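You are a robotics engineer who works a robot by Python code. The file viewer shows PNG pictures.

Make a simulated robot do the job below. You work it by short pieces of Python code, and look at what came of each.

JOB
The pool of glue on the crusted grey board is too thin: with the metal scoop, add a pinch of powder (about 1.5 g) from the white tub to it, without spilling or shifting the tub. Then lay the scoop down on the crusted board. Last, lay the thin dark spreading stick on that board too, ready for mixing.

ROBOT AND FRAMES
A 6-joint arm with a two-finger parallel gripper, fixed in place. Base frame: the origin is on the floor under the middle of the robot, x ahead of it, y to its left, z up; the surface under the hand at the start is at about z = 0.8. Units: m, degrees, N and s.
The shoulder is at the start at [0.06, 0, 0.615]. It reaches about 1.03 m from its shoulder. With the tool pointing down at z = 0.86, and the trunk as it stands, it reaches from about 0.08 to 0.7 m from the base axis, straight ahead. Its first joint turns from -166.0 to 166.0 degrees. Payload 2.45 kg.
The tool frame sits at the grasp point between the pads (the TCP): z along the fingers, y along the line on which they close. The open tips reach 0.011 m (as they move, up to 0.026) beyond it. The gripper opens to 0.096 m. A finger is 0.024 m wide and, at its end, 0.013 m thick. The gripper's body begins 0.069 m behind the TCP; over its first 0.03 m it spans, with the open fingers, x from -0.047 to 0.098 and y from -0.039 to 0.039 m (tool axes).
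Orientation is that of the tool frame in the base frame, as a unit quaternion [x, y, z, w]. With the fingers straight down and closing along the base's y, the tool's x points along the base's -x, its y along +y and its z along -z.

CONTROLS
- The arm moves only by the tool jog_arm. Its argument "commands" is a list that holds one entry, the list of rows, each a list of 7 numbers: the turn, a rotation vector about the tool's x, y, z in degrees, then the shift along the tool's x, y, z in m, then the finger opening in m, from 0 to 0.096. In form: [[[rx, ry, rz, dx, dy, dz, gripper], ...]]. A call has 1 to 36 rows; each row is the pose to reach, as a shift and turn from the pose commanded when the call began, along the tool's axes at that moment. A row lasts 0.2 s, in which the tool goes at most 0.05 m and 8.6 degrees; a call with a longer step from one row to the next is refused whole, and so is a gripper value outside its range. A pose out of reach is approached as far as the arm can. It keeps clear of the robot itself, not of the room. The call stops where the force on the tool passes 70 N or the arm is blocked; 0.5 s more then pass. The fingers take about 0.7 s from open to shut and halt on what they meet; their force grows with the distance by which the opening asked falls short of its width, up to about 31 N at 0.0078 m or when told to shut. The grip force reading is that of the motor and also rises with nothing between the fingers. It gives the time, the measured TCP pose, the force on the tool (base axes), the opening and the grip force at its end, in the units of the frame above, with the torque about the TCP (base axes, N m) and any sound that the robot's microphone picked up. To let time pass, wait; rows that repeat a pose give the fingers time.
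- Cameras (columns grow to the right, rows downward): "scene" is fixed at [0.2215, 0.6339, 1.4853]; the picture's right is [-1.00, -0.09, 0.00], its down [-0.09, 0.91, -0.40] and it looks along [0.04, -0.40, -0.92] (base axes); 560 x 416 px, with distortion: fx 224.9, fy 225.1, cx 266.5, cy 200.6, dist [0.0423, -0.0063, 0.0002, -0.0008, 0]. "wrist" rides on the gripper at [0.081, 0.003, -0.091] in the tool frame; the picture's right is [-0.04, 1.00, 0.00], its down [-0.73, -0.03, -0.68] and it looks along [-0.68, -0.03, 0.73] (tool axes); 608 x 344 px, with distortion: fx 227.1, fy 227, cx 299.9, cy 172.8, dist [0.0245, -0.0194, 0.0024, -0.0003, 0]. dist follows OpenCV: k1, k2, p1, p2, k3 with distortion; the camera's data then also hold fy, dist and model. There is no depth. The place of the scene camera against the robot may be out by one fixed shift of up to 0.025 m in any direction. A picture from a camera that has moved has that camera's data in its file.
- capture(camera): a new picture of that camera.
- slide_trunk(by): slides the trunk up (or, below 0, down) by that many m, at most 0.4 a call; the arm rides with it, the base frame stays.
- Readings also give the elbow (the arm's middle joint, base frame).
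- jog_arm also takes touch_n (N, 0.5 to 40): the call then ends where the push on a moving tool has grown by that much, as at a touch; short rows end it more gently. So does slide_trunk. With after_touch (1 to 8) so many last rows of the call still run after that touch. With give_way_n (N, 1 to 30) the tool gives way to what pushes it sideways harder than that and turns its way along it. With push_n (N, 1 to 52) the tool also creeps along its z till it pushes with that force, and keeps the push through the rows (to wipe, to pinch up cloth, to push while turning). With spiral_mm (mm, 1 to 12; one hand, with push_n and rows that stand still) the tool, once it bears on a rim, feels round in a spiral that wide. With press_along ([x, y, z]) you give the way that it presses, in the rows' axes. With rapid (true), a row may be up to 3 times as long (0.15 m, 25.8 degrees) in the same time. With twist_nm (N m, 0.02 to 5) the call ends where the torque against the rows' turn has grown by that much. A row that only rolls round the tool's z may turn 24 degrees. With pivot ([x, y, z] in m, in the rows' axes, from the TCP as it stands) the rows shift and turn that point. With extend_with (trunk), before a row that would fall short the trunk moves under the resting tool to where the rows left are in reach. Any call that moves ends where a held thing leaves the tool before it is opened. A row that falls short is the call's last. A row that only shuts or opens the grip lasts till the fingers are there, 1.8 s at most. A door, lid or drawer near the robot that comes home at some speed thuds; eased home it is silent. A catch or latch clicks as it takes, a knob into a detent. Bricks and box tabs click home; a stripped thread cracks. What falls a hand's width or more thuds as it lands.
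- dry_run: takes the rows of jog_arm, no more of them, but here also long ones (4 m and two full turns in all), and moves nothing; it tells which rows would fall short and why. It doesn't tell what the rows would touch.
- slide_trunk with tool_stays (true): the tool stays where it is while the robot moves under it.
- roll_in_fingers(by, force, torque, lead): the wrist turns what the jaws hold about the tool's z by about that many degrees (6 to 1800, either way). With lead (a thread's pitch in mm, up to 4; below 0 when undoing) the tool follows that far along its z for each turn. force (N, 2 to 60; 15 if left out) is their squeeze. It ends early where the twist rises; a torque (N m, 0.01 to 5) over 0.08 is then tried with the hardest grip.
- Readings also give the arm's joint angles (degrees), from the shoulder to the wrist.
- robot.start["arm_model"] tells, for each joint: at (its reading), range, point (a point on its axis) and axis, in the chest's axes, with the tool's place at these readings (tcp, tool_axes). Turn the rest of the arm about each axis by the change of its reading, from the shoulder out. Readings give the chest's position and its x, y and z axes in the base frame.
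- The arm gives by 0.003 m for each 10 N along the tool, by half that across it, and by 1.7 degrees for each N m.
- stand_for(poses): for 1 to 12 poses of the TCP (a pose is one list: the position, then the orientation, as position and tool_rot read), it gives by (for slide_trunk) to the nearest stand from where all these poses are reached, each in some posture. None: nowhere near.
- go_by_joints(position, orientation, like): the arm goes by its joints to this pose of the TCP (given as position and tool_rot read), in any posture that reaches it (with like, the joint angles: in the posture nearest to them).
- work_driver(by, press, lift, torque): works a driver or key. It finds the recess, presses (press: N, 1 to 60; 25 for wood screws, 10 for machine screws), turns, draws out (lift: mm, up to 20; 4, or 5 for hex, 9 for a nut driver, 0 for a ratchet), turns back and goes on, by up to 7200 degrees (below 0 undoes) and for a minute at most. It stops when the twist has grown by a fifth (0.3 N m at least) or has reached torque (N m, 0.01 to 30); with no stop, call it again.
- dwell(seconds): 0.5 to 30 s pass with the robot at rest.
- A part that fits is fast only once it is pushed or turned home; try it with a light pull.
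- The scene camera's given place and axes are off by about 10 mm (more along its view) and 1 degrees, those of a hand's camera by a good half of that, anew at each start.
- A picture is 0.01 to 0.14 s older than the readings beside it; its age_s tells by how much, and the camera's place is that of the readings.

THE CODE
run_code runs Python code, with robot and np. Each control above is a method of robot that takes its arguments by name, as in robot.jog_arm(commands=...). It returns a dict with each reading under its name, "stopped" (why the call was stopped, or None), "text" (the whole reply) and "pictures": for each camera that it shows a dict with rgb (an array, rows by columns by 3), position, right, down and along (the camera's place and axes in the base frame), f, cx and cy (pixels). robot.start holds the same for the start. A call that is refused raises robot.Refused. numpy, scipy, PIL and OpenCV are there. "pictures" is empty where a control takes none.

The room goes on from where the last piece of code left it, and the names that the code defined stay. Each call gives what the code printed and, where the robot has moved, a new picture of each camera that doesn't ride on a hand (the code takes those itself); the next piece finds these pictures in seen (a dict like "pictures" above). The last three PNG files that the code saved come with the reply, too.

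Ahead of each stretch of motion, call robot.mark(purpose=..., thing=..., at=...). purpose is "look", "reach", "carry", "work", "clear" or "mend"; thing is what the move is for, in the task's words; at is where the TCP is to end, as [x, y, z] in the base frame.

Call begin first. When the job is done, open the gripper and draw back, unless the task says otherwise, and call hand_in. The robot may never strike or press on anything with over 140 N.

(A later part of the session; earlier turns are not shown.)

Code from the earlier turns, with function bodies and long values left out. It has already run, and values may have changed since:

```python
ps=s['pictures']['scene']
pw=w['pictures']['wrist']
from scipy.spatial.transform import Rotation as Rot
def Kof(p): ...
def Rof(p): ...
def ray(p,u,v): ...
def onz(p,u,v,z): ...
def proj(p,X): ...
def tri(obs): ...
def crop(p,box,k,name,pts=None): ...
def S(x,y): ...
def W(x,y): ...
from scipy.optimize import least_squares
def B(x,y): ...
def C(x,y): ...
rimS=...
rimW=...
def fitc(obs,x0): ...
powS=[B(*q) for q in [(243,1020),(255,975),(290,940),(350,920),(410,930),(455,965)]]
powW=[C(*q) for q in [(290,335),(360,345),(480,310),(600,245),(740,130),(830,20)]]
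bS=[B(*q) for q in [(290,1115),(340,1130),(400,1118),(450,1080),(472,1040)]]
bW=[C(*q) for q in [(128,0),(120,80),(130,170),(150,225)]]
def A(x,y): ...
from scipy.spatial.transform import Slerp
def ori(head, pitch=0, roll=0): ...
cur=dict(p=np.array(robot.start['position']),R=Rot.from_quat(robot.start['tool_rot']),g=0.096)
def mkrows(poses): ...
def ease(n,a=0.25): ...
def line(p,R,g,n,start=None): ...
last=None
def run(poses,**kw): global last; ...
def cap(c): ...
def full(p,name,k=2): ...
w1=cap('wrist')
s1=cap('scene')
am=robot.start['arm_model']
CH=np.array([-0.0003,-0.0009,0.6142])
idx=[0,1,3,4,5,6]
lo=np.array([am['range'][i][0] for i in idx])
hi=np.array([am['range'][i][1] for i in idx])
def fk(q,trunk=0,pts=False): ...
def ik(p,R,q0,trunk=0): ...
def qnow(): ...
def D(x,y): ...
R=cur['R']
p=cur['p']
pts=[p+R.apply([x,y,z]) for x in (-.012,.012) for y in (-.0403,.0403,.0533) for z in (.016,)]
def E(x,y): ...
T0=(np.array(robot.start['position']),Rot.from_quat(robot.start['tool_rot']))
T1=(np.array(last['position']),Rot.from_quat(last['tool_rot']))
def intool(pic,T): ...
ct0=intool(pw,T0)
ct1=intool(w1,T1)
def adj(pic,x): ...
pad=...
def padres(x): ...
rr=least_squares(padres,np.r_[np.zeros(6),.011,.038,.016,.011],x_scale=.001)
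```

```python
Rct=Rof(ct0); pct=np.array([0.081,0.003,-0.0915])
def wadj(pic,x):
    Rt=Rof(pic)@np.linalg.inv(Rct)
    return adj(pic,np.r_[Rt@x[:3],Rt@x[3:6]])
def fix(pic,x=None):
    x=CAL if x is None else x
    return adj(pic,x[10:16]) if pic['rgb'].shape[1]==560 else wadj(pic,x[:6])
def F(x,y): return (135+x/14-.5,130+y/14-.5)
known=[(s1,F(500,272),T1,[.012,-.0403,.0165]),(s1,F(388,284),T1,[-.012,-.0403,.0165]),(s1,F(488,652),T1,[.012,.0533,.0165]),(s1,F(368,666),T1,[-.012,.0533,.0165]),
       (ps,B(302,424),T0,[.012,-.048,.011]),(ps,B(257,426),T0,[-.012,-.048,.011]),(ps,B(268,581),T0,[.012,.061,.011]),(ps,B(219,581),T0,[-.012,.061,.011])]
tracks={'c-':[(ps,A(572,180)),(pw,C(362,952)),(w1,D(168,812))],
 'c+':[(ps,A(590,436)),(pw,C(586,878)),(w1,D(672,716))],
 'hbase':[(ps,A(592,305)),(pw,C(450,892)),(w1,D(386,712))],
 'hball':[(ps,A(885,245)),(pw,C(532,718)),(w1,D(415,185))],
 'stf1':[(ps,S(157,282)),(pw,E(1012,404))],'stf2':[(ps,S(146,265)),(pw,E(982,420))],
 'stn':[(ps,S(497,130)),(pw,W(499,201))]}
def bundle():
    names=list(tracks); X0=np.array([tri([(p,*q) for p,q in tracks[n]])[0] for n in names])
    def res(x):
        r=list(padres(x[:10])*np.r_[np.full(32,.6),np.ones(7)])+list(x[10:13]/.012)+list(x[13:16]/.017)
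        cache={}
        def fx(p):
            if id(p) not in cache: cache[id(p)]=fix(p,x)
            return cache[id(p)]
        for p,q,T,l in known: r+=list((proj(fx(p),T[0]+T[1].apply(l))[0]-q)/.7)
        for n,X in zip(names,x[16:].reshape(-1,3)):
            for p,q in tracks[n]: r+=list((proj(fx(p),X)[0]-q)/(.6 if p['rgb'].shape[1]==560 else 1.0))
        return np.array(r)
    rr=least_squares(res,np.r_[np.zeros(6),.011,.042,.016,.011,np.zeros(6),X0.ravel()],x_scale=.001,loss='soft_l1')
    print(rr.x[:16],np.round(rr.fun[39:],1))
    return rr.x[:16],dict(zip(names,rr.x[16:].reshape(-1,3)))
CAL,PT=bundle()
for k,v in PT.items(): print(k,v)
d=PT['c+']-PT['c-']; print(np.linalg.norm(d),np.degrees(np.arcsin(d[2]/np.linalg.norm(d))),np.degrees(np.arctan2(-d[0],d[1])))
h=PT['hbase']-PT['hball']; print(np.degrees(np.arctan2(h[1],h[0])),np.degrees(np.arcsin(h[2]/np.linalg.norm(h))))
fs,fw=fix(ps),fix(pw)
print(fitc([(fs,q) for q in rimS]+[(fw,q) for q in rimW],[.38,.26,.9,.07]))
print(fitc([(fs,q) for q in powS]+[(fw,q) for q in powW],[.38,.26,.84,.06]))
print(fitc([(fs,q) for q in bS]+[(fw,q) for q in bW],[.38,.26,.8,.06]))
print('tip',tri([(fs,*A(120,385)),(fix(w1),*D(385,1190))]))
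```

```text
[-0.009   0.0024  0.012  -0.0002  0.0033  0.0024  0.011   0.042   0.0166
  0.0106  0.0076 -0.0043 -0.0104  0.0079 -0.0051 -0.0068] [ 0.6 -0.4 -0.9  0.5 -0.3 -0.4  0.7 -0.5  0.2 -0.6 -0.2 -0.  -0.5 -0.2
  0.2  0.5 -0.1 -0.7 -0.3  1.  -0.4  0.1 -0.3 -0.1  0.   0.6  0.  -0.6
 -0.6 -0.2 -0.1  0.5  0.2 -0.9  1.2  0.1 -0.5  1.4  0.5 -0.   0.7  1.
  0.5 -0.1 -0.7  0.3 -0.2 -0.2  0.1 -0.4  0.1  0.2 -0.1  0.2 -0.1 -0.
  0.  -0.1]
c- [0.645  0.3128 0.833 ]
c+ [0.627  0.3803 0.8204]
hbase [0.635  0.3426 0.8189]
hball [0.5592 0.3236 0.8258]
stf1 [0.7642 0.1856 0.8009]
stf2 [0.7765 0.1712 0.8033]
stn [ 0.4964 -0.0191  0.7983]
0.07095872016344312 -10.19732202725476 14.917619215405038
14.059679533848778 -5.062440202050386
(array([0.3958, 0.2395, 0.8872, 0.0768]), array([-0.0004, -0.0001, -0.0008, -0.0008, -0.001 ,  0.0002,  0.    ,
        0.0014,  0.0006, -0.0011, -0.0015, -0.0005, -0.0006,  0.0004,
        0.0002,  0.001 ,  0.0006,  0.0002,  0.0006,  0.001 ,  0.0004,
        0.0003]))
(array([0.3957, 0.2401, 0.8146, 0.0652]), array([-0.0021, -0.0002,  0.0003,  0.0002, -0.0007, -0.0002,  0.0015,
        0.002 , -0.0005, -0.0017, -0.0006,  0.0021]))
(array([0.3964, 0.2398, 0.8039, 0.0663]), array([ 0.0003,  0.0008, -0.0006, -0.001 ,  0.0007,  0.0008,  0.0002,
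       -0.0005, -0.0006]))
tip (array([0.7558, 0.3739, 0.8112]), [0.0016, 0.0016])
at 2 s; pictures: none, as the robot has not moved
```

```python
TUB=np.array([0.395,0.2395]); LIP=np.array([-0.178,0,0.028])
def lippose(lip,head,pitch,roll=0):
    R=ori(head,pitch,roll); return np.array(lip)-R.apply(LIP),R
for head in (90,110,130,150,170):
    q=np.array([-30,10,70,0,90,-90.])
    for pit,z in ((0,.93),(25,.93),(50,.91),(50,.812),(65,.812)):
        p,R=lippose([*TUB,z],head,pit); q,e=ik(p,R,q); print('tub',head,pit,z,p,np.round(q),round(e,3),'' if np.all((q>lo)&(q<hi)) else 'LIMIT')
for head in (110,130,150,170):
    q=np.array([-60,10,70,0,90,-90.])
    for pit,z in ((0,.9),(45,.84),(65,.84)):
        p,R=lippose([.194,.486,z],head,pit); q,e=ik(p,R,q); print('pool',head,pit,z,p,np.round(q),round(e,3),'' if np.all((q>lo)&(q<hi)) else 'LIMIT')
for z in (.85,.88,.91):
    print(ik(np.array([.30,.625,z]),ori(166),np.array([-60,30,50,0,90,-90.])))
print(ik(np.array([.583,.33,.832]),ori(14.4,0,-10),qnow()))
```

```text
tub 90 0 0.93 [0.395  0.0615 0.958 ] [-11.  -8.  81.   0. 107. -79.] 0.0 
tub 90 25 0.93 [0.395  0.09   1.0306] [-29.   2.  62. -27. 125. -75.] 0.0 LIMIT
tub 90 50 0.91 [0.395  0.1465 1.0644] [-43.  12.  53. -56. 138. -83.] 0.0 LIMIT
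tub 90 50 0.812 [0.395  0.1465 0.9664] [-43.   6.  77. -44. 127. -64.] 0.0 LIMIT
tub 90 65 0.812 [0.395  0.1897 0.9852] [-49.  13.  72. -58. 136. -69.] 0.0 LIMIT
tub 110 0 0.93 [0.4559 0.0722 0.958 ] [ -10.    1.   72.    0.  107. -100.] 0.0 
tub 110 25 0.93 [0.4461 0.099  1.0306] [-28.   5.  59. -28. 117. -95.] 0.0 LIMIT
tub 110 50 0.91 [0.4268 0.1521 1.0644] [-45.   9.  58. -56. 124. -93.] 0.0 LIMIT
tub 110 50 0.812 [0.4268 0.1521 0.9664] [-45.   3.  81. -49. 113. -78.] 0.0 
tub 110 65 0.812 [0.412  0.1927 0.9852] [-53.   8.  80. -62. 121. -77.] 0.0 LIMIT
tub 130 0 0.93 [0.5094 0.1031 0.958 ] [ -13.   10.   61.    0.  109. -117.] 0.0 
tub 130 25 0.93 [0.4911 0.125  1.0306] [ -28.    8.   55.  -26.  110. -112.] 0.0 
tub 130 50 0.91 [0.4548 0.1683 1.0644] [ -46.    5.   63.  -53.  109. -104.] 0.0 
tub 130 50 0.812 [0.4548 0.1683 0.9664] [-46.  -1.  85. -50.  99. -90.] 0.0 
tub 130 65 0.812 [0.427  0.2013 0.9852] [-56.   1.  88. -64. 105. -84.] 0.0 
tub 150 0 0.93 [0.5492 0.1505 0.958 ] [ -17.   19.   48.    0.  113. -133.] 0.0 
tub 150 25 0.93 [0.5245 0.1648 1.0306] [ -29.   11.   51.  -22.  104. -129.] 0.0 
tub 150 50 0.91 [0.4755 0.193  1.0644] [ -46.    1.   68.  -48.   94. -115.] 0.0 
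tub 150 50 0.812 [0.4755 0.193  0.9664] [ -46.   -4.   89.  -49.   83. -103.] 0.0 
tub 150 65 0.812 [0.4382 0.2146 0.9852] [-57.  -6.  95. -65.  88. -92.] 0.0 
tub 170 0 0.93 [0.5703 0.2086 0.958 ] [ -22.   29.   33.    0.  119. -148.] 0.0 LIMIT
tub 170 25 0.93 [0.5422 0.2135 1.0306] [ -31.   14.   47.  -16.   99. -145.] 0.0 
tub 170 50 0.91 [0.4866 0.2234 1.0644] [ -44.   -3.   72.  -39.   79. -129.] 0.0 
tub 170 50 0.812 [0.4866 0.2234 0.9664] [ -44.   -8.   92.  -42.   68. -119.] 0.0 
tub 170 65 0.812 [0.4441 0.2308 0.9852] [ -55.  -13.  102.  -62.   68. -103.] 0.0 
pool 110 0 0.9 [0.2549 0.3187 0.928 ] [-59.  -5.  83.   0. 102. -51.] 0.0 
pool 110 45 0.84 [0.2303 0.3863 0.9857] [-78.  22.  49. -38. 142. -56.] 0.0 LIMIT
pool 110 65 0.84 [0.211  0.4392 1.0132] [ -83.   44.   17.  -93.  155. -105.] 0.0 LIMIT
pool 130 0 0.9 [0.3084 0.3496 0.928 ] [-55.   3.  74.   0. 103. -75.] 0.0 
pool 130 45 0.84 [0.2622 0.4047 0.9857] [-79.  20.  53. -45. 129. -74.] 0.0 LIMIT
pool 130 65 0.84 [0.226  0.4478 1.0132] [-86.  32.  40. -73. 139. -90.] 0.0 LIMIT
pool 150 0 0.9 [0.3482 0.397  0.928 ] [-54.  13.  62.   0. 105. -96.] 0.0 
pool 150 45 0.84 [0.2859 0.433  0.9857] [-80.  17.  57. -47. 115. -87.] 0.0 LIMIT
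pool 150 65 0.84 [0.2372 0.4611 1.0132] [-90.  23.  55. -68. 122. -90.] 0.0 LIMIT
pool 170 0 0.9 [0.3693 0.4551 0.928 ] [ -56.   24.   46.    0.  110. -114.] 0.0 
pool 170 45 0.84 [0.2985 0.4676 0.9857] [ -80.   14.   61.  -46.  100. -100.] 0.0 
pool 170 65 0.84 [0.2431 0.4773 1.0132] [-92.  14.  67. -66. 104. -93.] 0.0 
(array([-68.9977,  50.0423,  11.4576,   0.0041, 117.413 , -97.0036]), np.float64(0.028057834111014722))
(array([-68.9978,  47.9487,  11.4569,   0.0041, 117.0122, -97.0036]), np.float64(0.09194686433457752))
(array([-68.9979,  45.9092,  11.4565,   0.0041, 116.4203, -97.0035]), np.float64(0.15884903990863614))
(array([-35.6312,  33.3548,  45.9706,  -9.6075, 104.1379,  19.1602]), np.float64(9.781948285398503e-09))
at 2 s; pictures: none, as the robot has not moved
```

```python
def bez(ctrl,R,g,n,a=0.25):
    ctrl=np.array([cur['p']]+list(ctrl),float); t=np.linspace(0,1,200)
    from math import comb
    k=len(ctrl)-1; C_=sum(comb(k,i)*((1-t)**(k-i)*t**i)[:,None]*ctrl[i] for i in range(k+1))
    L=np.r_[0,np.cumsum(np.linalg.norm(np.diff(C_,axis=0),axis=1))]; L/=L[-1]
    sl=Slerp([0,1],Rot.concatenate([cur['R'],R]))
    return [(np.array([np.interp(s,L,C_[:,j]) for j in range(3)]),sl(min(s*1.25,1)),cur['g']+(g-cur['g'])*min(s*1.25,1)) for s in ease(n,a)]
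def go(P,purpose,thing,**kw):
    t=robot.dry_run(commands=[mkrows(P)])['text']; print(t)
    if 'row ' in t and 'short by' in t: print('NOT RUN'); return None
    robot.mark(purpose=purpose,thing=thing,at=[float(v) for v in P[-1][0]])
    return run(P,**kw)
Rg=ori(14.3,0,-10); H=np.array([.583,.3296,.824]); up=Rg.apply([0,0,-1])
G=H+up*0.012
P=bez([G+up*.055,G],Rg,0.055,9)
r=go(P,'reach','metal scoop')
w2=cap('wrist'); s2=cap('scene'); full(w2,'w2.png'); crop(s2,(95,120,215,220),9,'b.png')
T2=(np.array(last['position']),Rot.from_quat(last['tool_rot']))
```

```text
every row is in reach
time_s: 4.9
position: [0.5837, 0.331, 0.8353]
tool_rot: [-0.125, 0.988, -0.088, 0.01]
force: [-0.8, 0.5, 0.9]
moment: [0.02, 0.01, 0.03]
width: 0.0543
gripper_force: 0.0
joint angles: [-35.6, 33.8, 0.0, 44.8, -9.7, 105.0, 19.1]
elbow: [0.2764, 0.1538, 0.9356]
joints allow a turn about the tool's z of: [150.0, -190.0]
trunk travel left (down, up): [-0.15, 0.0]
chest position: [-0.0004, -0.0009, 0.6142]
chest axes: [[1.0, 0.0, -0.0001], [0.0, 1.0, -0.0003], [0.0001, 0.0003, 1.0]]
err [ 0.0012 -0.0006 -0.0005] [-0.1902  0.0839  0.1101]
at 5 s; pictures: scene, w2.png, b.png
```

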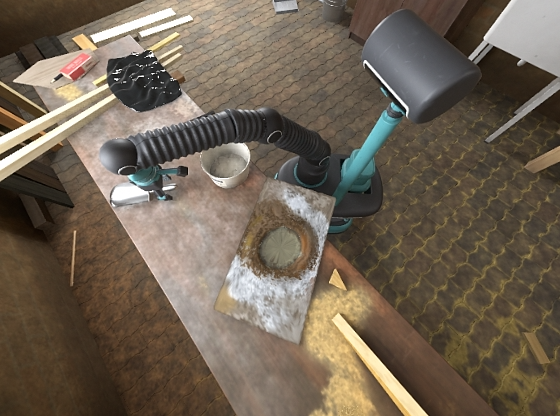

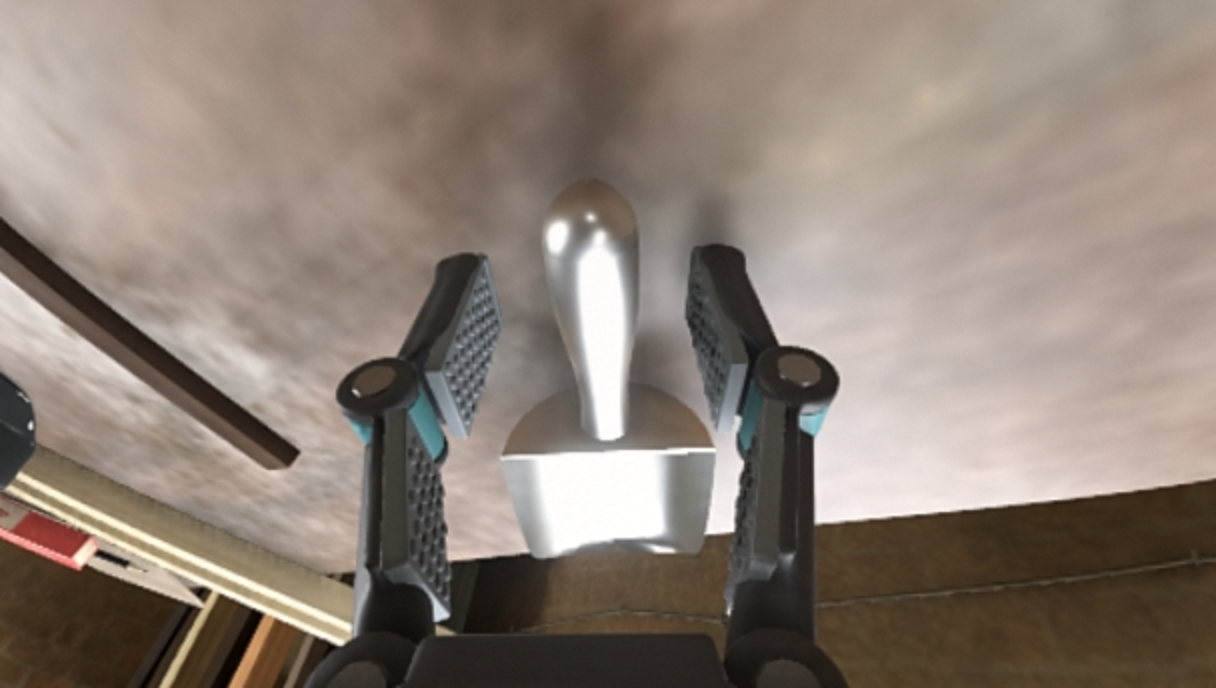

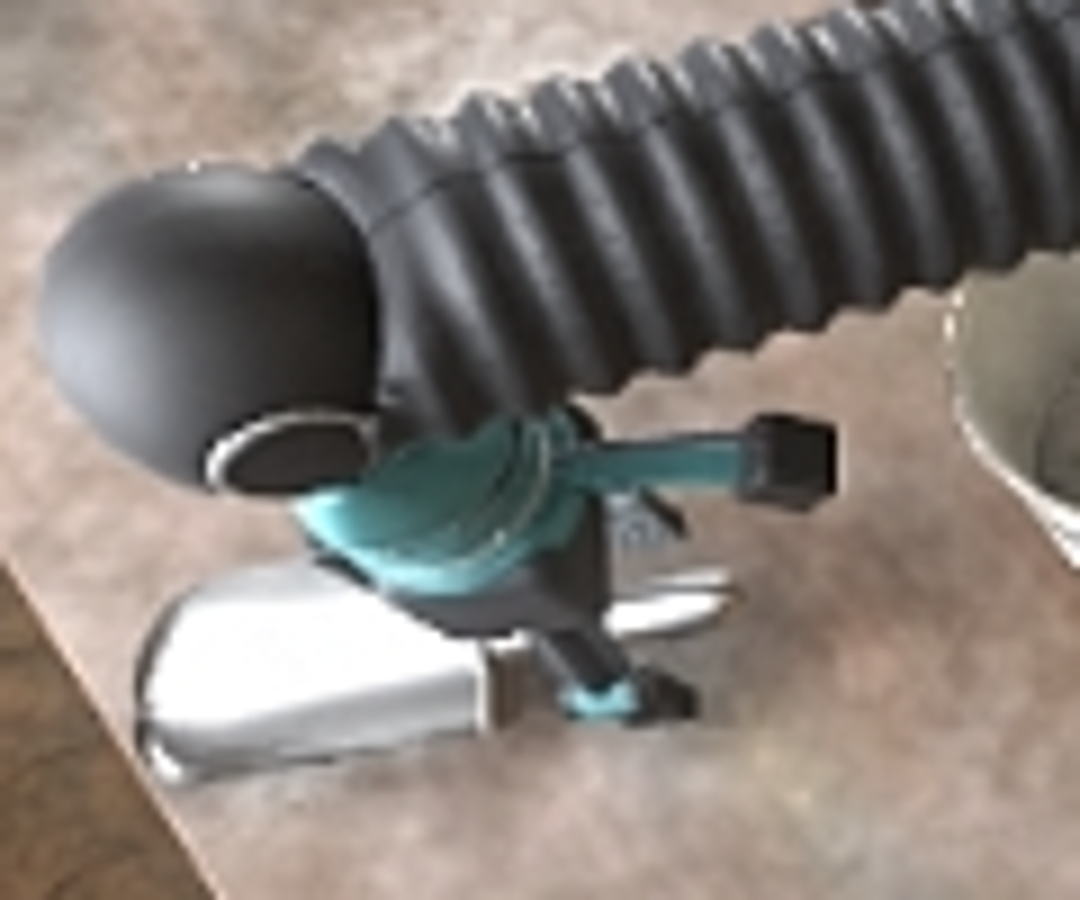

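```python
tracks['c-'].append((w2,W(502,458))); tracks['c+'].append((w2,W(716,451))); tracks['hbase'].append((w2,W(604,428))); tracks['hball'].append((w2,W(591,226)))
tracks['stf1'].append((w2,W(300,452)))
CAL,PT=bundle()
for k,v in PT.items(): print(k,v,T2[1].inv().apply(v-T2[0]))
crop(w2,(235,180,375,300),9,'a.png')
f2=fix(w2)
print('tip',tri([(fix(ps),*A(120,385)),(fix(w1),*D(385,1190)),(f2,*W(617,541))]))
```

```text
[-0.0089  0.0024  0.0121  0.0002  0.0024  0.0021  0.011   0.0419  0.0166
  0.0107  0.0078 -0.0071 -0.0087  0.0117 -0.004  -0.0055] [ 0.6 -0.6 -0.7  0.7 -0.2 -0.3  0.7 -0.4  0.2 -0.6 -0.1  0.1 -0.5 -0.1
  0.3  0.4 -0.  -0.9 -0.2  1.  -0.3  0.2 -0.4 -0.6  0.5  1.1 -0.1 -0.
  0.1 -0.6 -0.8 -1.   0.1  1.2 -0.2 -0.3  0.4 -0.4  1.  -0.1 -0.4  1.5
  0.6  0.2  0.  -0.2  0.7  1.6  0.3 -0.5 -0.2  0.1 -0.2  0.2 -0.1  1.1
 -0.5 -2.  -0.3  0.7  0.   0.  -0.   0.  -0.2 -0.1  0.  -0.1]
c- [0.6446 0.3126 0.8345] [-0.0544 -0.0324  0.0065]
c+ [0.6269 0.3794 0.822 ] [-0.0539  0.0379  0.0066]
hbase [0.6352 0.3426 0.8192] [-0.0528  0.0013  0.016 ]
hball [0.5595 0.3242 0.8245] [0.0251 0.0014 0.0108]
stf1 [0.7669 0.1862 0.7952] [-0.1415 -0.1759  0.072 ]
stf2 [0.7768 0.1716 0.8028] [-0.1474 -0.1936  0.0674]
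stn [ 0.4972 -0.0196  0.7967] [ 0.1709 -0.3061  0.0945]
tip (array([0.7605, 0.3738, 0.8038]), [0.0035, 0.0035, 0.0043])
at 5 s; pictures: a.png
```

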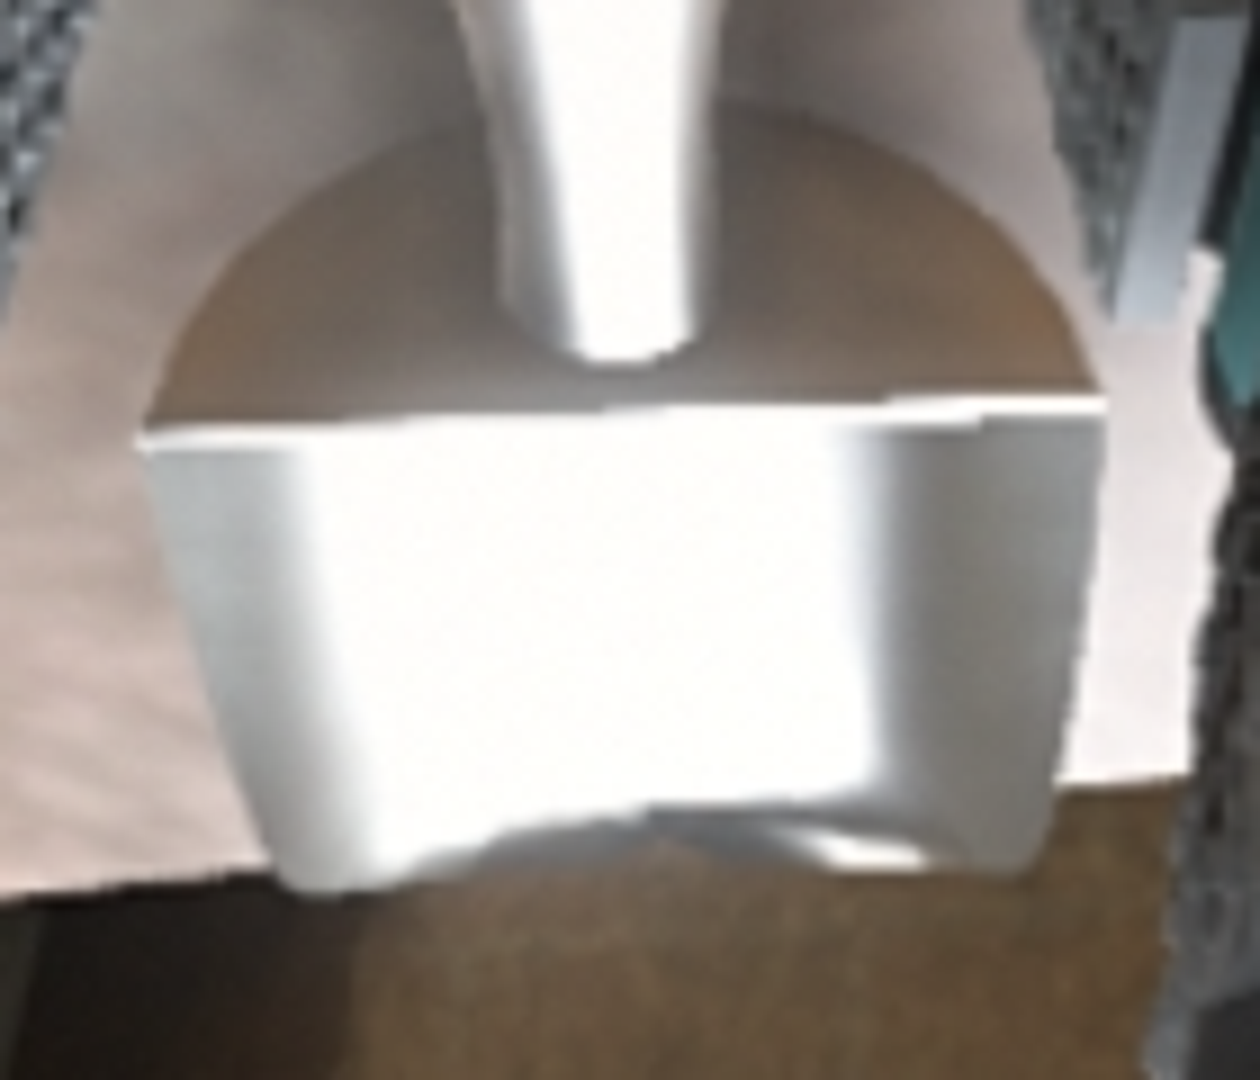

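```python
G2=cur['p']+Rg.apply([0,0.001,0.004])
P=[(cur['p']+(G2-cur['p'])*s,Rg,g) for s,g in ((.5,.044),(1,.033),(1,.024),(1,.016),(1,0.0))]
r=go(P,'reach','metal scoop')
w3=cap('wrist'); s3=cap('scene'); full(w3,'w3.png'); crop(s3,(95,120,215,220),9,'b.png')
T3=(np.array(last['position']),Rot.from_quat(last['tool_rot']))
```

```text
every row is in reach
time_s: 6.6
position: [0.5832, 0.3321, 0.8305]
tool_rot: [-0.124, 0.988, -0.089, 0.011]
force: [-0.7, -0.6, 0.5]
mean force: [-0.51, 0.01, -0.08]
moment: [0.02, 0.0, -0.01]
width: 0.0214
gripper_force: 30.6
joint angles: [-35.7, 33.4, 0.0, 46.1, -9.7, 104.2, 19.3]
elbow: [0.273, 0.1532, 0.9401]
joints allow a turn about the tool's z of: [150.0, -190.0]
trunk travel left (down, up): [-0.15, 0.0]
chest position: [-0.0004, -0.0009, 0.6142]
chest axes: [[1.0, 0.0, 0.0], [0.0, 1.0, -0.0002], [0.0, 0.0002, 1.0]]
err [ 0.0008  0.0002 -0.0012] [-0.288  -0.0536  0.0054]
at 7 s; pictures: scene, w3.png, b.png
```

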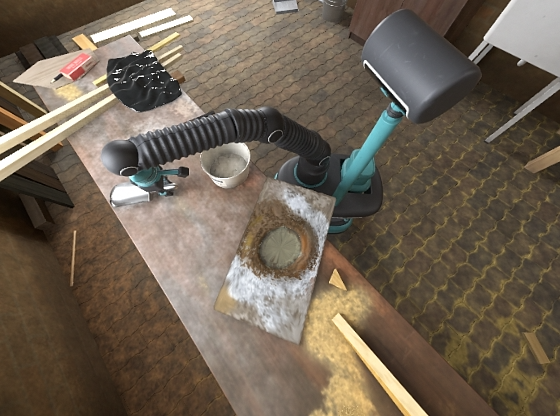

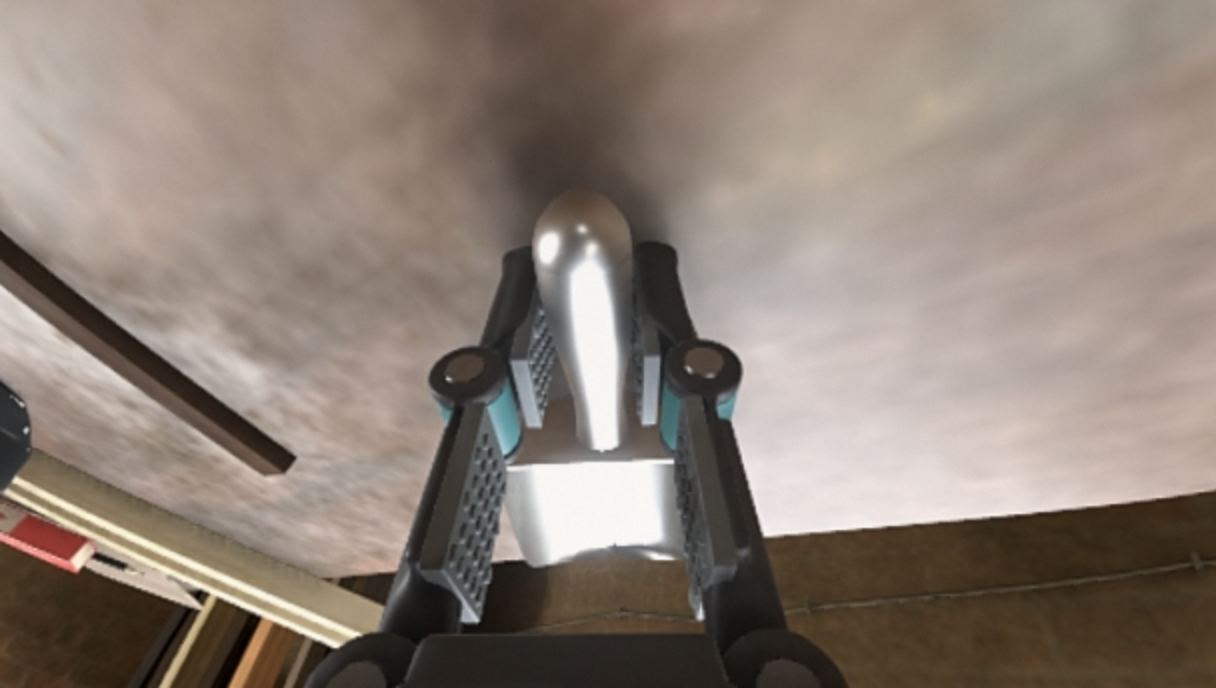

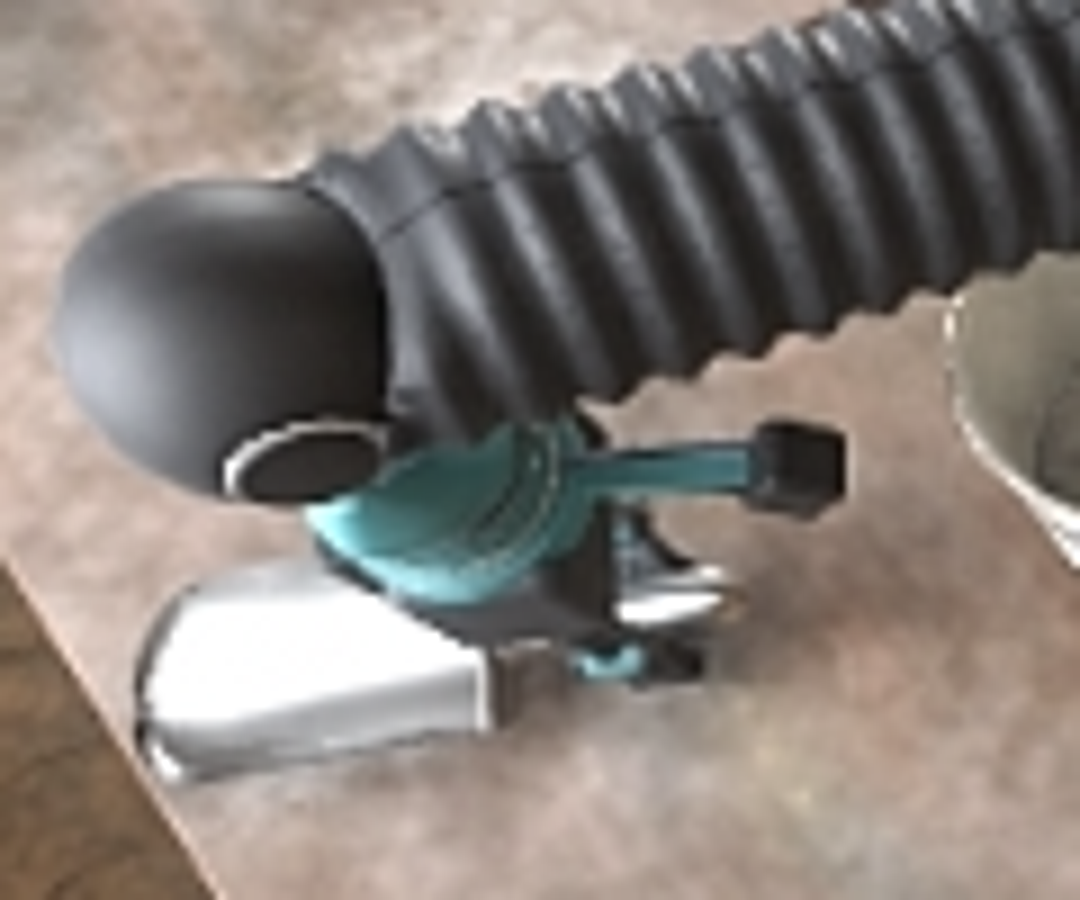

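```python
ct=adj(ct0,CAL[:6]); ct['position']=pct+CAL[:3]
for z in (.025,.03,.034): print(onz(ct,*W(617,548),z))
print('scene tip',[T3[1].inv().apply(onz(fix(ps),*A(120,385),z)-T3[0]) for z in (.797,.803)])
o,d=ray(fix(w2),235+610/9-.5,180+100/9-.5); ol=T3[1].inv().apply(o-T3[0]); dl=T3[1].inv().apply(d); print('back bottom',ol+dl*(-.054-ol[0])/dl[0])
LIP=np.array([-0.181,0.002,0.032])
SM=np.array([[x,0.001+.036*np.sin(a),.035*np.cos(a)] for x in np.linspace(-.054,-.181,14) for a in np.radians(np.linspace(-90,90,13)) if abs(a)<=np.radians(np.interp(-x,[.054,.14,.17,.181],[90,75,50,16]))+1e-6]+[[x,y,.026] for x in(-.012,.012) for y in (-.025,.025)])
TUB=np.array([0.396,0.240]); RIMZ=.888
def tubclear(p,R):
    X=p+R.apply(SM); r=np.linalg.norm(X[:,:2]-TUB,axis=1); a=np.array([.063,.795]);b=np.array([.077,RIMZ])
    Q=np.c_[r,X[:,2]]; t=np.clip((Q-a)@(b-a)/((b-a)@(b-a)),0,1)
    return np.min(np.linalg.norm(Q-a-t[:,None]*(b-a),axis=1)),X[:,2].min()
def check(P):
    q=qnow(); pp,Rp=cur['p'],cur['R']
    for i,(p,R,g) in enumerate(P):
        q,e=ik(p,R,q); print(i,np.round(p,3),'lip',np.round(p+R.apply(LIP),3),np.round(q).astype(int),'' if np.all((q>lo)&(q<hi)) and e<1e-3 else 'LIMIT',np.round(tubclear(p,R),3),'step',round(np.linalg.norm(p-pp),3),round(np.degrees((R*Rp.inv()).magnitude()),1)); pp,Rp=p,R
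from scipy.interpolate import PchipInterpolator, CubicSpline
def spl(ts,keys,n,g=0.0,a=.2,lip=False):
    f=PchipInterpolator(ts,np.array(keys,float)); out=[]
    for s in ease(n,a):
        k=f(s); R=ori(*k[3:6]); out.append((k[:3]-(R.apply(LIP) if lip else 0),R,g if len(k)<7 else k[6]))
    return out
pe,Re=lippose([*TUB,.915],145,42); print(pe)
keys=[[*cur['p'],14.3,0,-10],[.572,.322,.875,20,0,-5],[.535,.265,.94,65,0,0],[.51,.20,.995,112,15,0],[*pe,145,42,0]]
PS=spl([0,.13,.42,.71,1],keys,25)
check(PS)
```

```text
[-0.1673  0.0038  0.025 ]
[-0.1788  0.0037  0.03  ]
[-0.188   0.0036  0.034 ]
scene tip [array([-0.1887, -0.005 ,  0.0349]), array([-0.1846, -0.0028,  0.0284])]
back bottom [-0.054   0.0001  0.0336]
[0.4898 0.1768 1.0599]
0 [0.582 0.332 0.834] lip [0.758 0.373 0.803] [-36  33  45  -9 105  19]  [0.124 0.799] step 0.003 0.4
1 [0.581 0.331 0.841] lip [0.756 0.374 0.809] [-35  33  45  -9 105  19]  [0.122 0.806] step 0.006 0.9
2 [0.579 0.329 0.85 ] lip [0.754 0.376 0.818] [-35  33  43  -8 106  17]  [0.119 0.816] step 0.01 1.5
3 [0.576 0.326 0.863] lip [0.749 0.379 0.831] [-35  33  42  -6 107  15]  [0.114 0.828] step 0.013 2.3
4 [0.571 0.321 0.876] lip [0.741 0.384 0.844] [-34  32  41  -5 108  12]  [0.108 0.842] step 0.015 3.2
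5 [0.566 0.315 0.889] lip [0.73  0.392 0.857] [-33  31  41  -4 109   7]  [0.101 0.854] step 0.015 4.9
6 [0.56  0.306 0.901] lip [0.713 0.402 0.869] [-32  29  42  -3 109   0]  [0.086 0.866] step 0.016 7.0
7 [0.553 0.296 0.911] lip [0.69  0.414 0.879] [-32  27  43  -2 110  -9]  [0.071 0.876] step 0.016 8.4
8 [0.546 0.285 0.922] lip [0.663 0.423 0.89 ] [-31  26  44  -1 110 -19]  [0.057 0.887] step 0.016 9.0
9 [0.54  0.274 0.932] lip [0.633 0.429 0.9  ] [-30  25  44   0 111 -28]  [0.048 0.897] step 0.016 8.9
10 [0.534 0.263 0.942] lip [0.605 0.43  0.91 ] [-29  24  44   0 113 -37]  [0.045 0.907] step 0.016 8.2
11 [0.529 0.252 0.951] lip [0.576 0.426 0.916] [-29  23  43  -1 115 -46]  [0.047 0.913] step 0.016 8.1
12 [0.525 0.239 0.96 ] lip [0.546 0.417 0.919] [-28  23  42  -3 117 -56] LIMIT [0.054 0.916] step 0.016 8.6
13 [0.521 0.227 0.969] lip [0.516 0.404 0.919] [-28  23  41  -6 119 -65] LIMIT [0.057 0.916] step 0.016 8.8
14 [0.517 0.215 0.978] lip [0.487 0.386 0.918] [-29  22  40 -10 120 -75] LIMIT [0.054 0.915] step 0.015 8.7
15 [0.513 0.205 0.987] lip [0.462 0.368 0.917] [-30  21  41 -14 120 -84] LIMIT [0.047 0.914] step 0.014 8.3
16 [0.509 0.199 0.997] lip [0.441 0.35  0.917] [-31  20  42 -18 119 -91] LIMIT [0.039 0.914] step 0.013 7.6
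17 [0.505 0.193 1.008] lip [0.424 0.331 0.917] [-32  18  44 -22 118 -98] LIMIT [0.03  0.914] step 0.012 7.3
18 [0.502 0.188 1.018] lip [0.411 0.311 0.917] [ -34   16   46  -26  115 -104]  [0.026 0.914] step 0.012 7.3
19 [0.498 0.183 1.029] lip [0.401 0.29  0.916] [ -35   13   49  -30  111 -109]  [0.032 0.913] step 0.012 7.3
20 [0.495 0.18  1.039] lip [0.396 0.272 0.915] [ -37   10   53  -34  108 -113]  [0.046 0.913] step 0.011 6.8
21 [0.493 0.178 1.048] lip [0.394 0.258 0.915] [ -38    8   56  -37  104 -115]  [0.053 0.912] step 0.009 5.3
22 [0.491 0.177 1.054] lip [0.395 0.248 0.915] [ -39    6   58  -39  102 -116]  [0.059 0.912] step 0.007 3.9
23 [0.49  0.177 1.058] lip [0.396 0.242 0.915] [ -40    5   60  -40  100 -117]  [0.062 0.913] step 0.004 2.4
24 [0.49  0.177 1.06 ] lip [0.396 0.24  0.915] [ -40    5   60  -41   99 -117]  [0.064 0.913] step 0.002 1.0
at 7 s; pictures: none, as the robot has not moved
```

```python
LIP=np.array([-0.185,0.003,0.033])
pe,Re=lippose([*TUB,.912],145,42)
keys=[[*cur['p'],14.3,0,-10],[.570,.321,.875,19,0,-5],[.525,.245,.93,62,0,0],[.492,.17,.97,100,8,0]]
PS=spl([0,.2,.62,1],keys,18)
check(PS)
r=go(PS,'carry','metal scoop')
if r:
    w4=cap('wrist'); s4=cap('scene'); full(w4,'w4.png'); crop(s4,(130,90,280,230),7,'b.png')
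    T4=(np.array(last['position']),Rot.from_quat(last['tool_rot']))
```

```text
0 [0.582 0.332 0.835] lip [0.762 0.375 0.802] [-36  33  45  -9 105  19]  [0.124 0.8  ] step 0.003 0.4
1 [0.58  0.331 0.843] lip [0.76  0.376 0.81 ] [-35  33  44  -8 105  19]  [0.121 0.808] step 0.008 1.0
2 [0.577 0.328 0.854] lip [0.756 0.377 0.821] [-35  33  43  -7 106  17]  [0.117 0.82 ] step 0.012 1.7
3 [0.573 0.324 0.868] lip [0.749 0.38  0.835] [-34  32  42  -6 107  15]  [0.11  0.833] step 0.015 2.6
4 [0.568 0.318 0.88 ] lip [0.741 0.383 0.847] [-34  31  42  -5 108  12]  [0.103 0.845] step 0.014 2.9
5 [0.561 0.309 0.89 ] lip [0.728 0.389 0.857] [-33  29  44  -3 108   7]  [0.093 0.855] step 0.015 5.0
6 [0.554 0.298 0.9  ] lip [0.71  0.397 0.866] [-32  27  46  -2 107  -1]  [0.077 0.865] step 0.017 6.8
7 [0.546 0.284 0.908] lip [0.686 0.404 0.875] [-31  24  48  -1 107  -9]  [0.06  0.873] step 0.018 8.0
8 [0.538 0.269 0.916] lip [0.659 0.409 0.883] [-30  22  50  -1 107 -19]  [0.044 0.881] step 0.018 8.4
9 [0.53  0.255 0.924] lip [0.63  0.411 0.891] [-29  20  52   0 108 -28]  [0.033 0.889] step 0.018 8.2
10 [0.523 0.242 0.932] lip [0.603 0.409 0.899] [-28  19  53   0 108 -36]  [0.029 0.897] step 0.017 7.2
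11 [0.517 0.229 0.94 ] lip [0.576 0.404 0.905] [-27  17  54   0 109 -44]  [0.031 0.903] step 0.016 6.9
12 [0.511 0.216 0.947] lip [0.548 0.396 0.909] [-26  16  54  -1 111 -52]  [0.037 0.907] step 0.016 6.9
13 [0.505 0.202 0.954] lip [0.521 0.384 0.911] [-26  16  54  -3 112 -59]  [0.038 0.909] step 0.016 7.0
14 [0.499 0.189 0.961] lip [0.494 0.37  0.912] [-26  14  55  -5 113 -67]  [0.037 0.91 ] step 0.016 6.8
15 [0.495 0.179 0.966] lip [0.475 0.358 0.912] [-25  14  55  -7 113 -73]  [0.034 0.91 ] step 0.012 5.2
16 [0.493 0.173 0.969] lip [0.463 0.349 0.912] [-25  13  56  -8 113 -77]  [0.032 0.91 ] step 0.007 3.2
17 [0.492 0.17  0.97 ] lip [0.458 0.345 0.912] [-25  13  56  -8 113 -78]  [0.031 0.91 ] step 0.003 1.3
every row is in reach
time_s: 10.7
position: [0.4927, 0.1697, 0.969]
tool_rot: [0.765, -0.639, 0.055, 0.046]
force: [-0.2, 0.6, -1.0]
moment: [-0.06, -0.04, -0.01]
width: 0.0214
gripper_force: 30.7
joint angles: [-25.2, 12.3, 0.0, 56.5, -8.6, 113.1, -78.4]
elbow: [0.1796, 0.0538, 1.0114]
joints allow a turn about the tool's z of: [250.0, -90.0]
trunk travel left (down, up): [-0.15, 0.0]
chest position: [-0.0004, -0.001, 0.6142]
chest axes: [[1.0, 0.0, -0.0001], [0.0, 1.0, -0.0002], [0.0001, 0.0002, 1.0]]
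err [ 0.0007 -0.0003 -0.001 ] [-0.2261 -0.0351  0.256 ]
at 11 s; pictures: scene, w4.png, b.png
```

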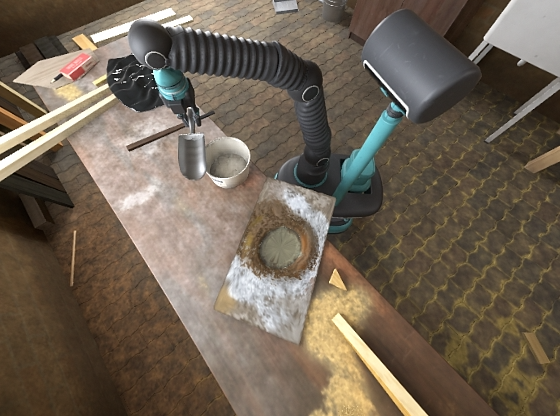

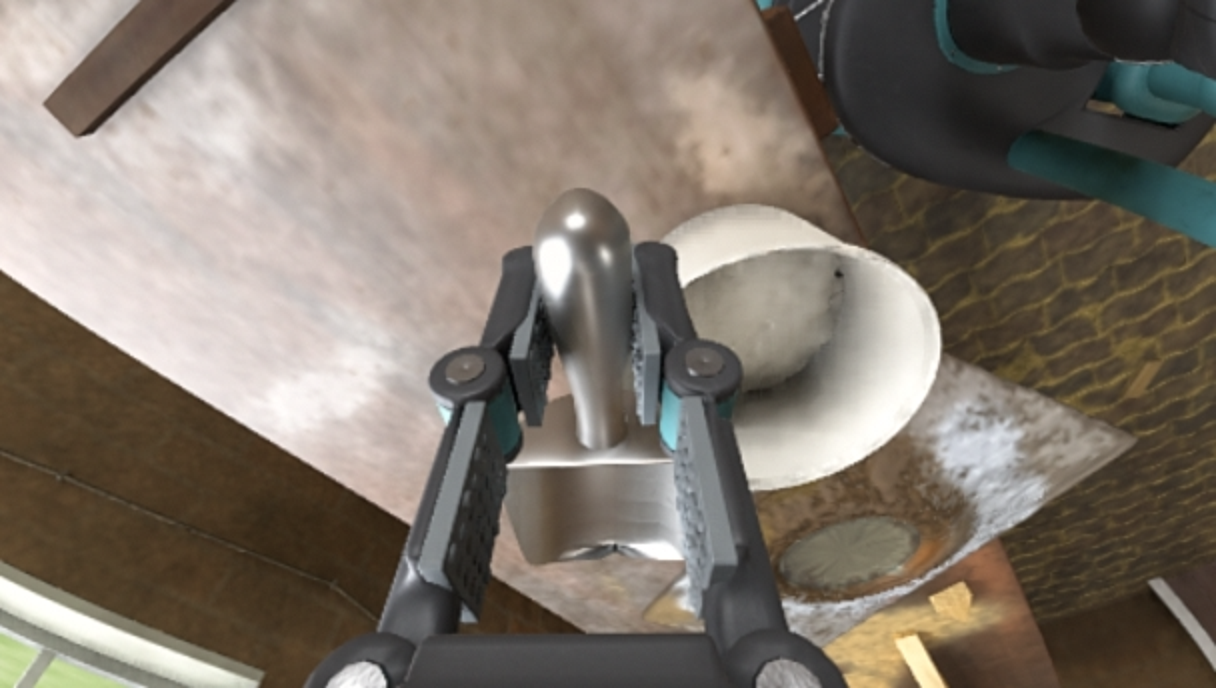

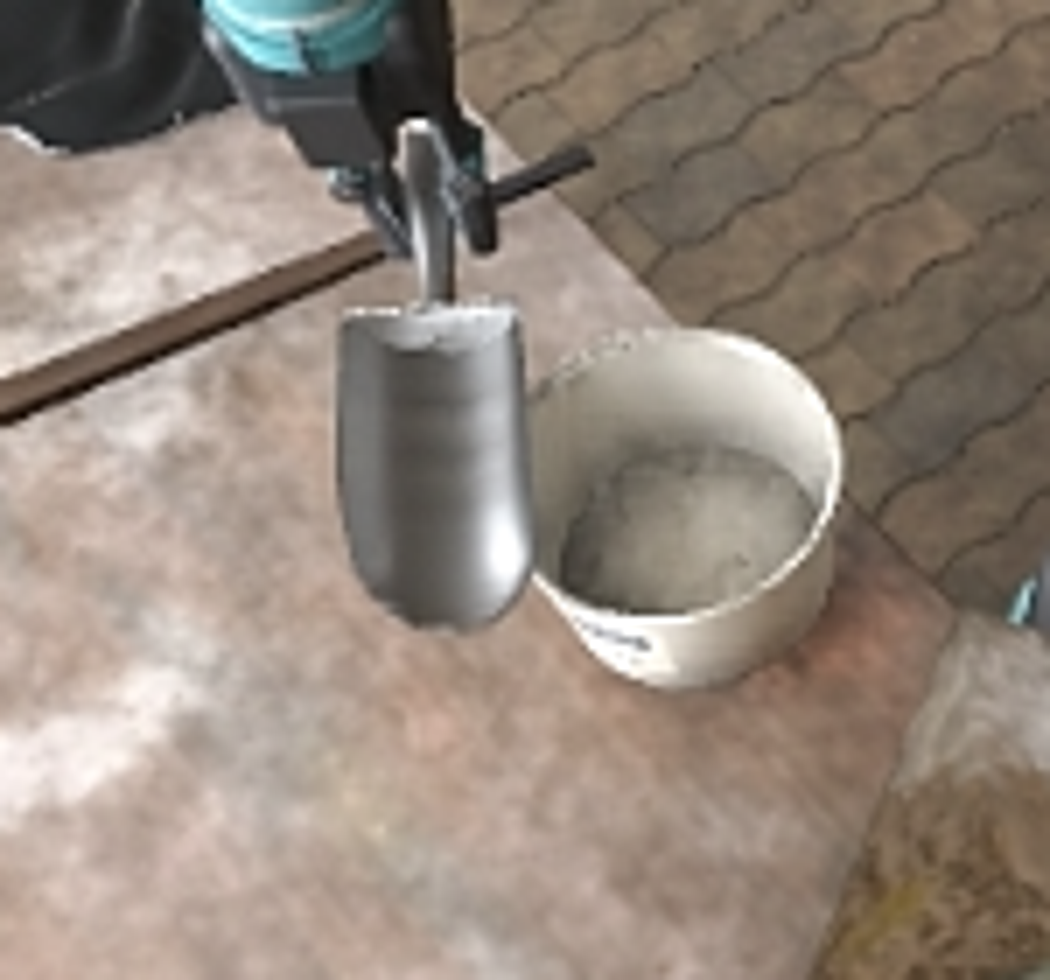

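```python
def capn(c,n=4):
    L=[cap(c) for _ in range(n)]; d=dict(L[0]); d['rgb']=np.mean([l['rgb'] for l in L],0).round().astype(np.uint8); return d
def stretch(p,box):
    d=dict(p); a=p['rgb'].astype(float); sub=a[box[1]:box[3],box[0]:box[2]]; l,h=np.percentile(sub,[1,99]); d['rgb']=np.clip((a-l)/(h-l)*255,0,255).astype(np.uint8); return d
w4=capn('wrist'); s4=capn('scene')
circ=lambda c,z,r,n=36:[[c[0]+r*np.cos(a),c[1]+r*np.sin(a),z] for a in np.linspace(0,2*np.pi,n,endpoint=False)]
pts=circ(TUB,.888,.077)+circ(TUB,.8146,.065)
crop(fix(w4),(320,90,490,260),7,'a.png',pts)
crop(fix(s4),(170,125,260,195),13,'b.png',pts+[T4[0]+T4[1].apply(v) for v in (LIP,[-.054,-.034,.002],[-.054,.036,.002])])
crop(w4,(240,215,360,295),10,'c.png')
```

```text
at 11 s; pictures: a.png, b.png, c.png
```

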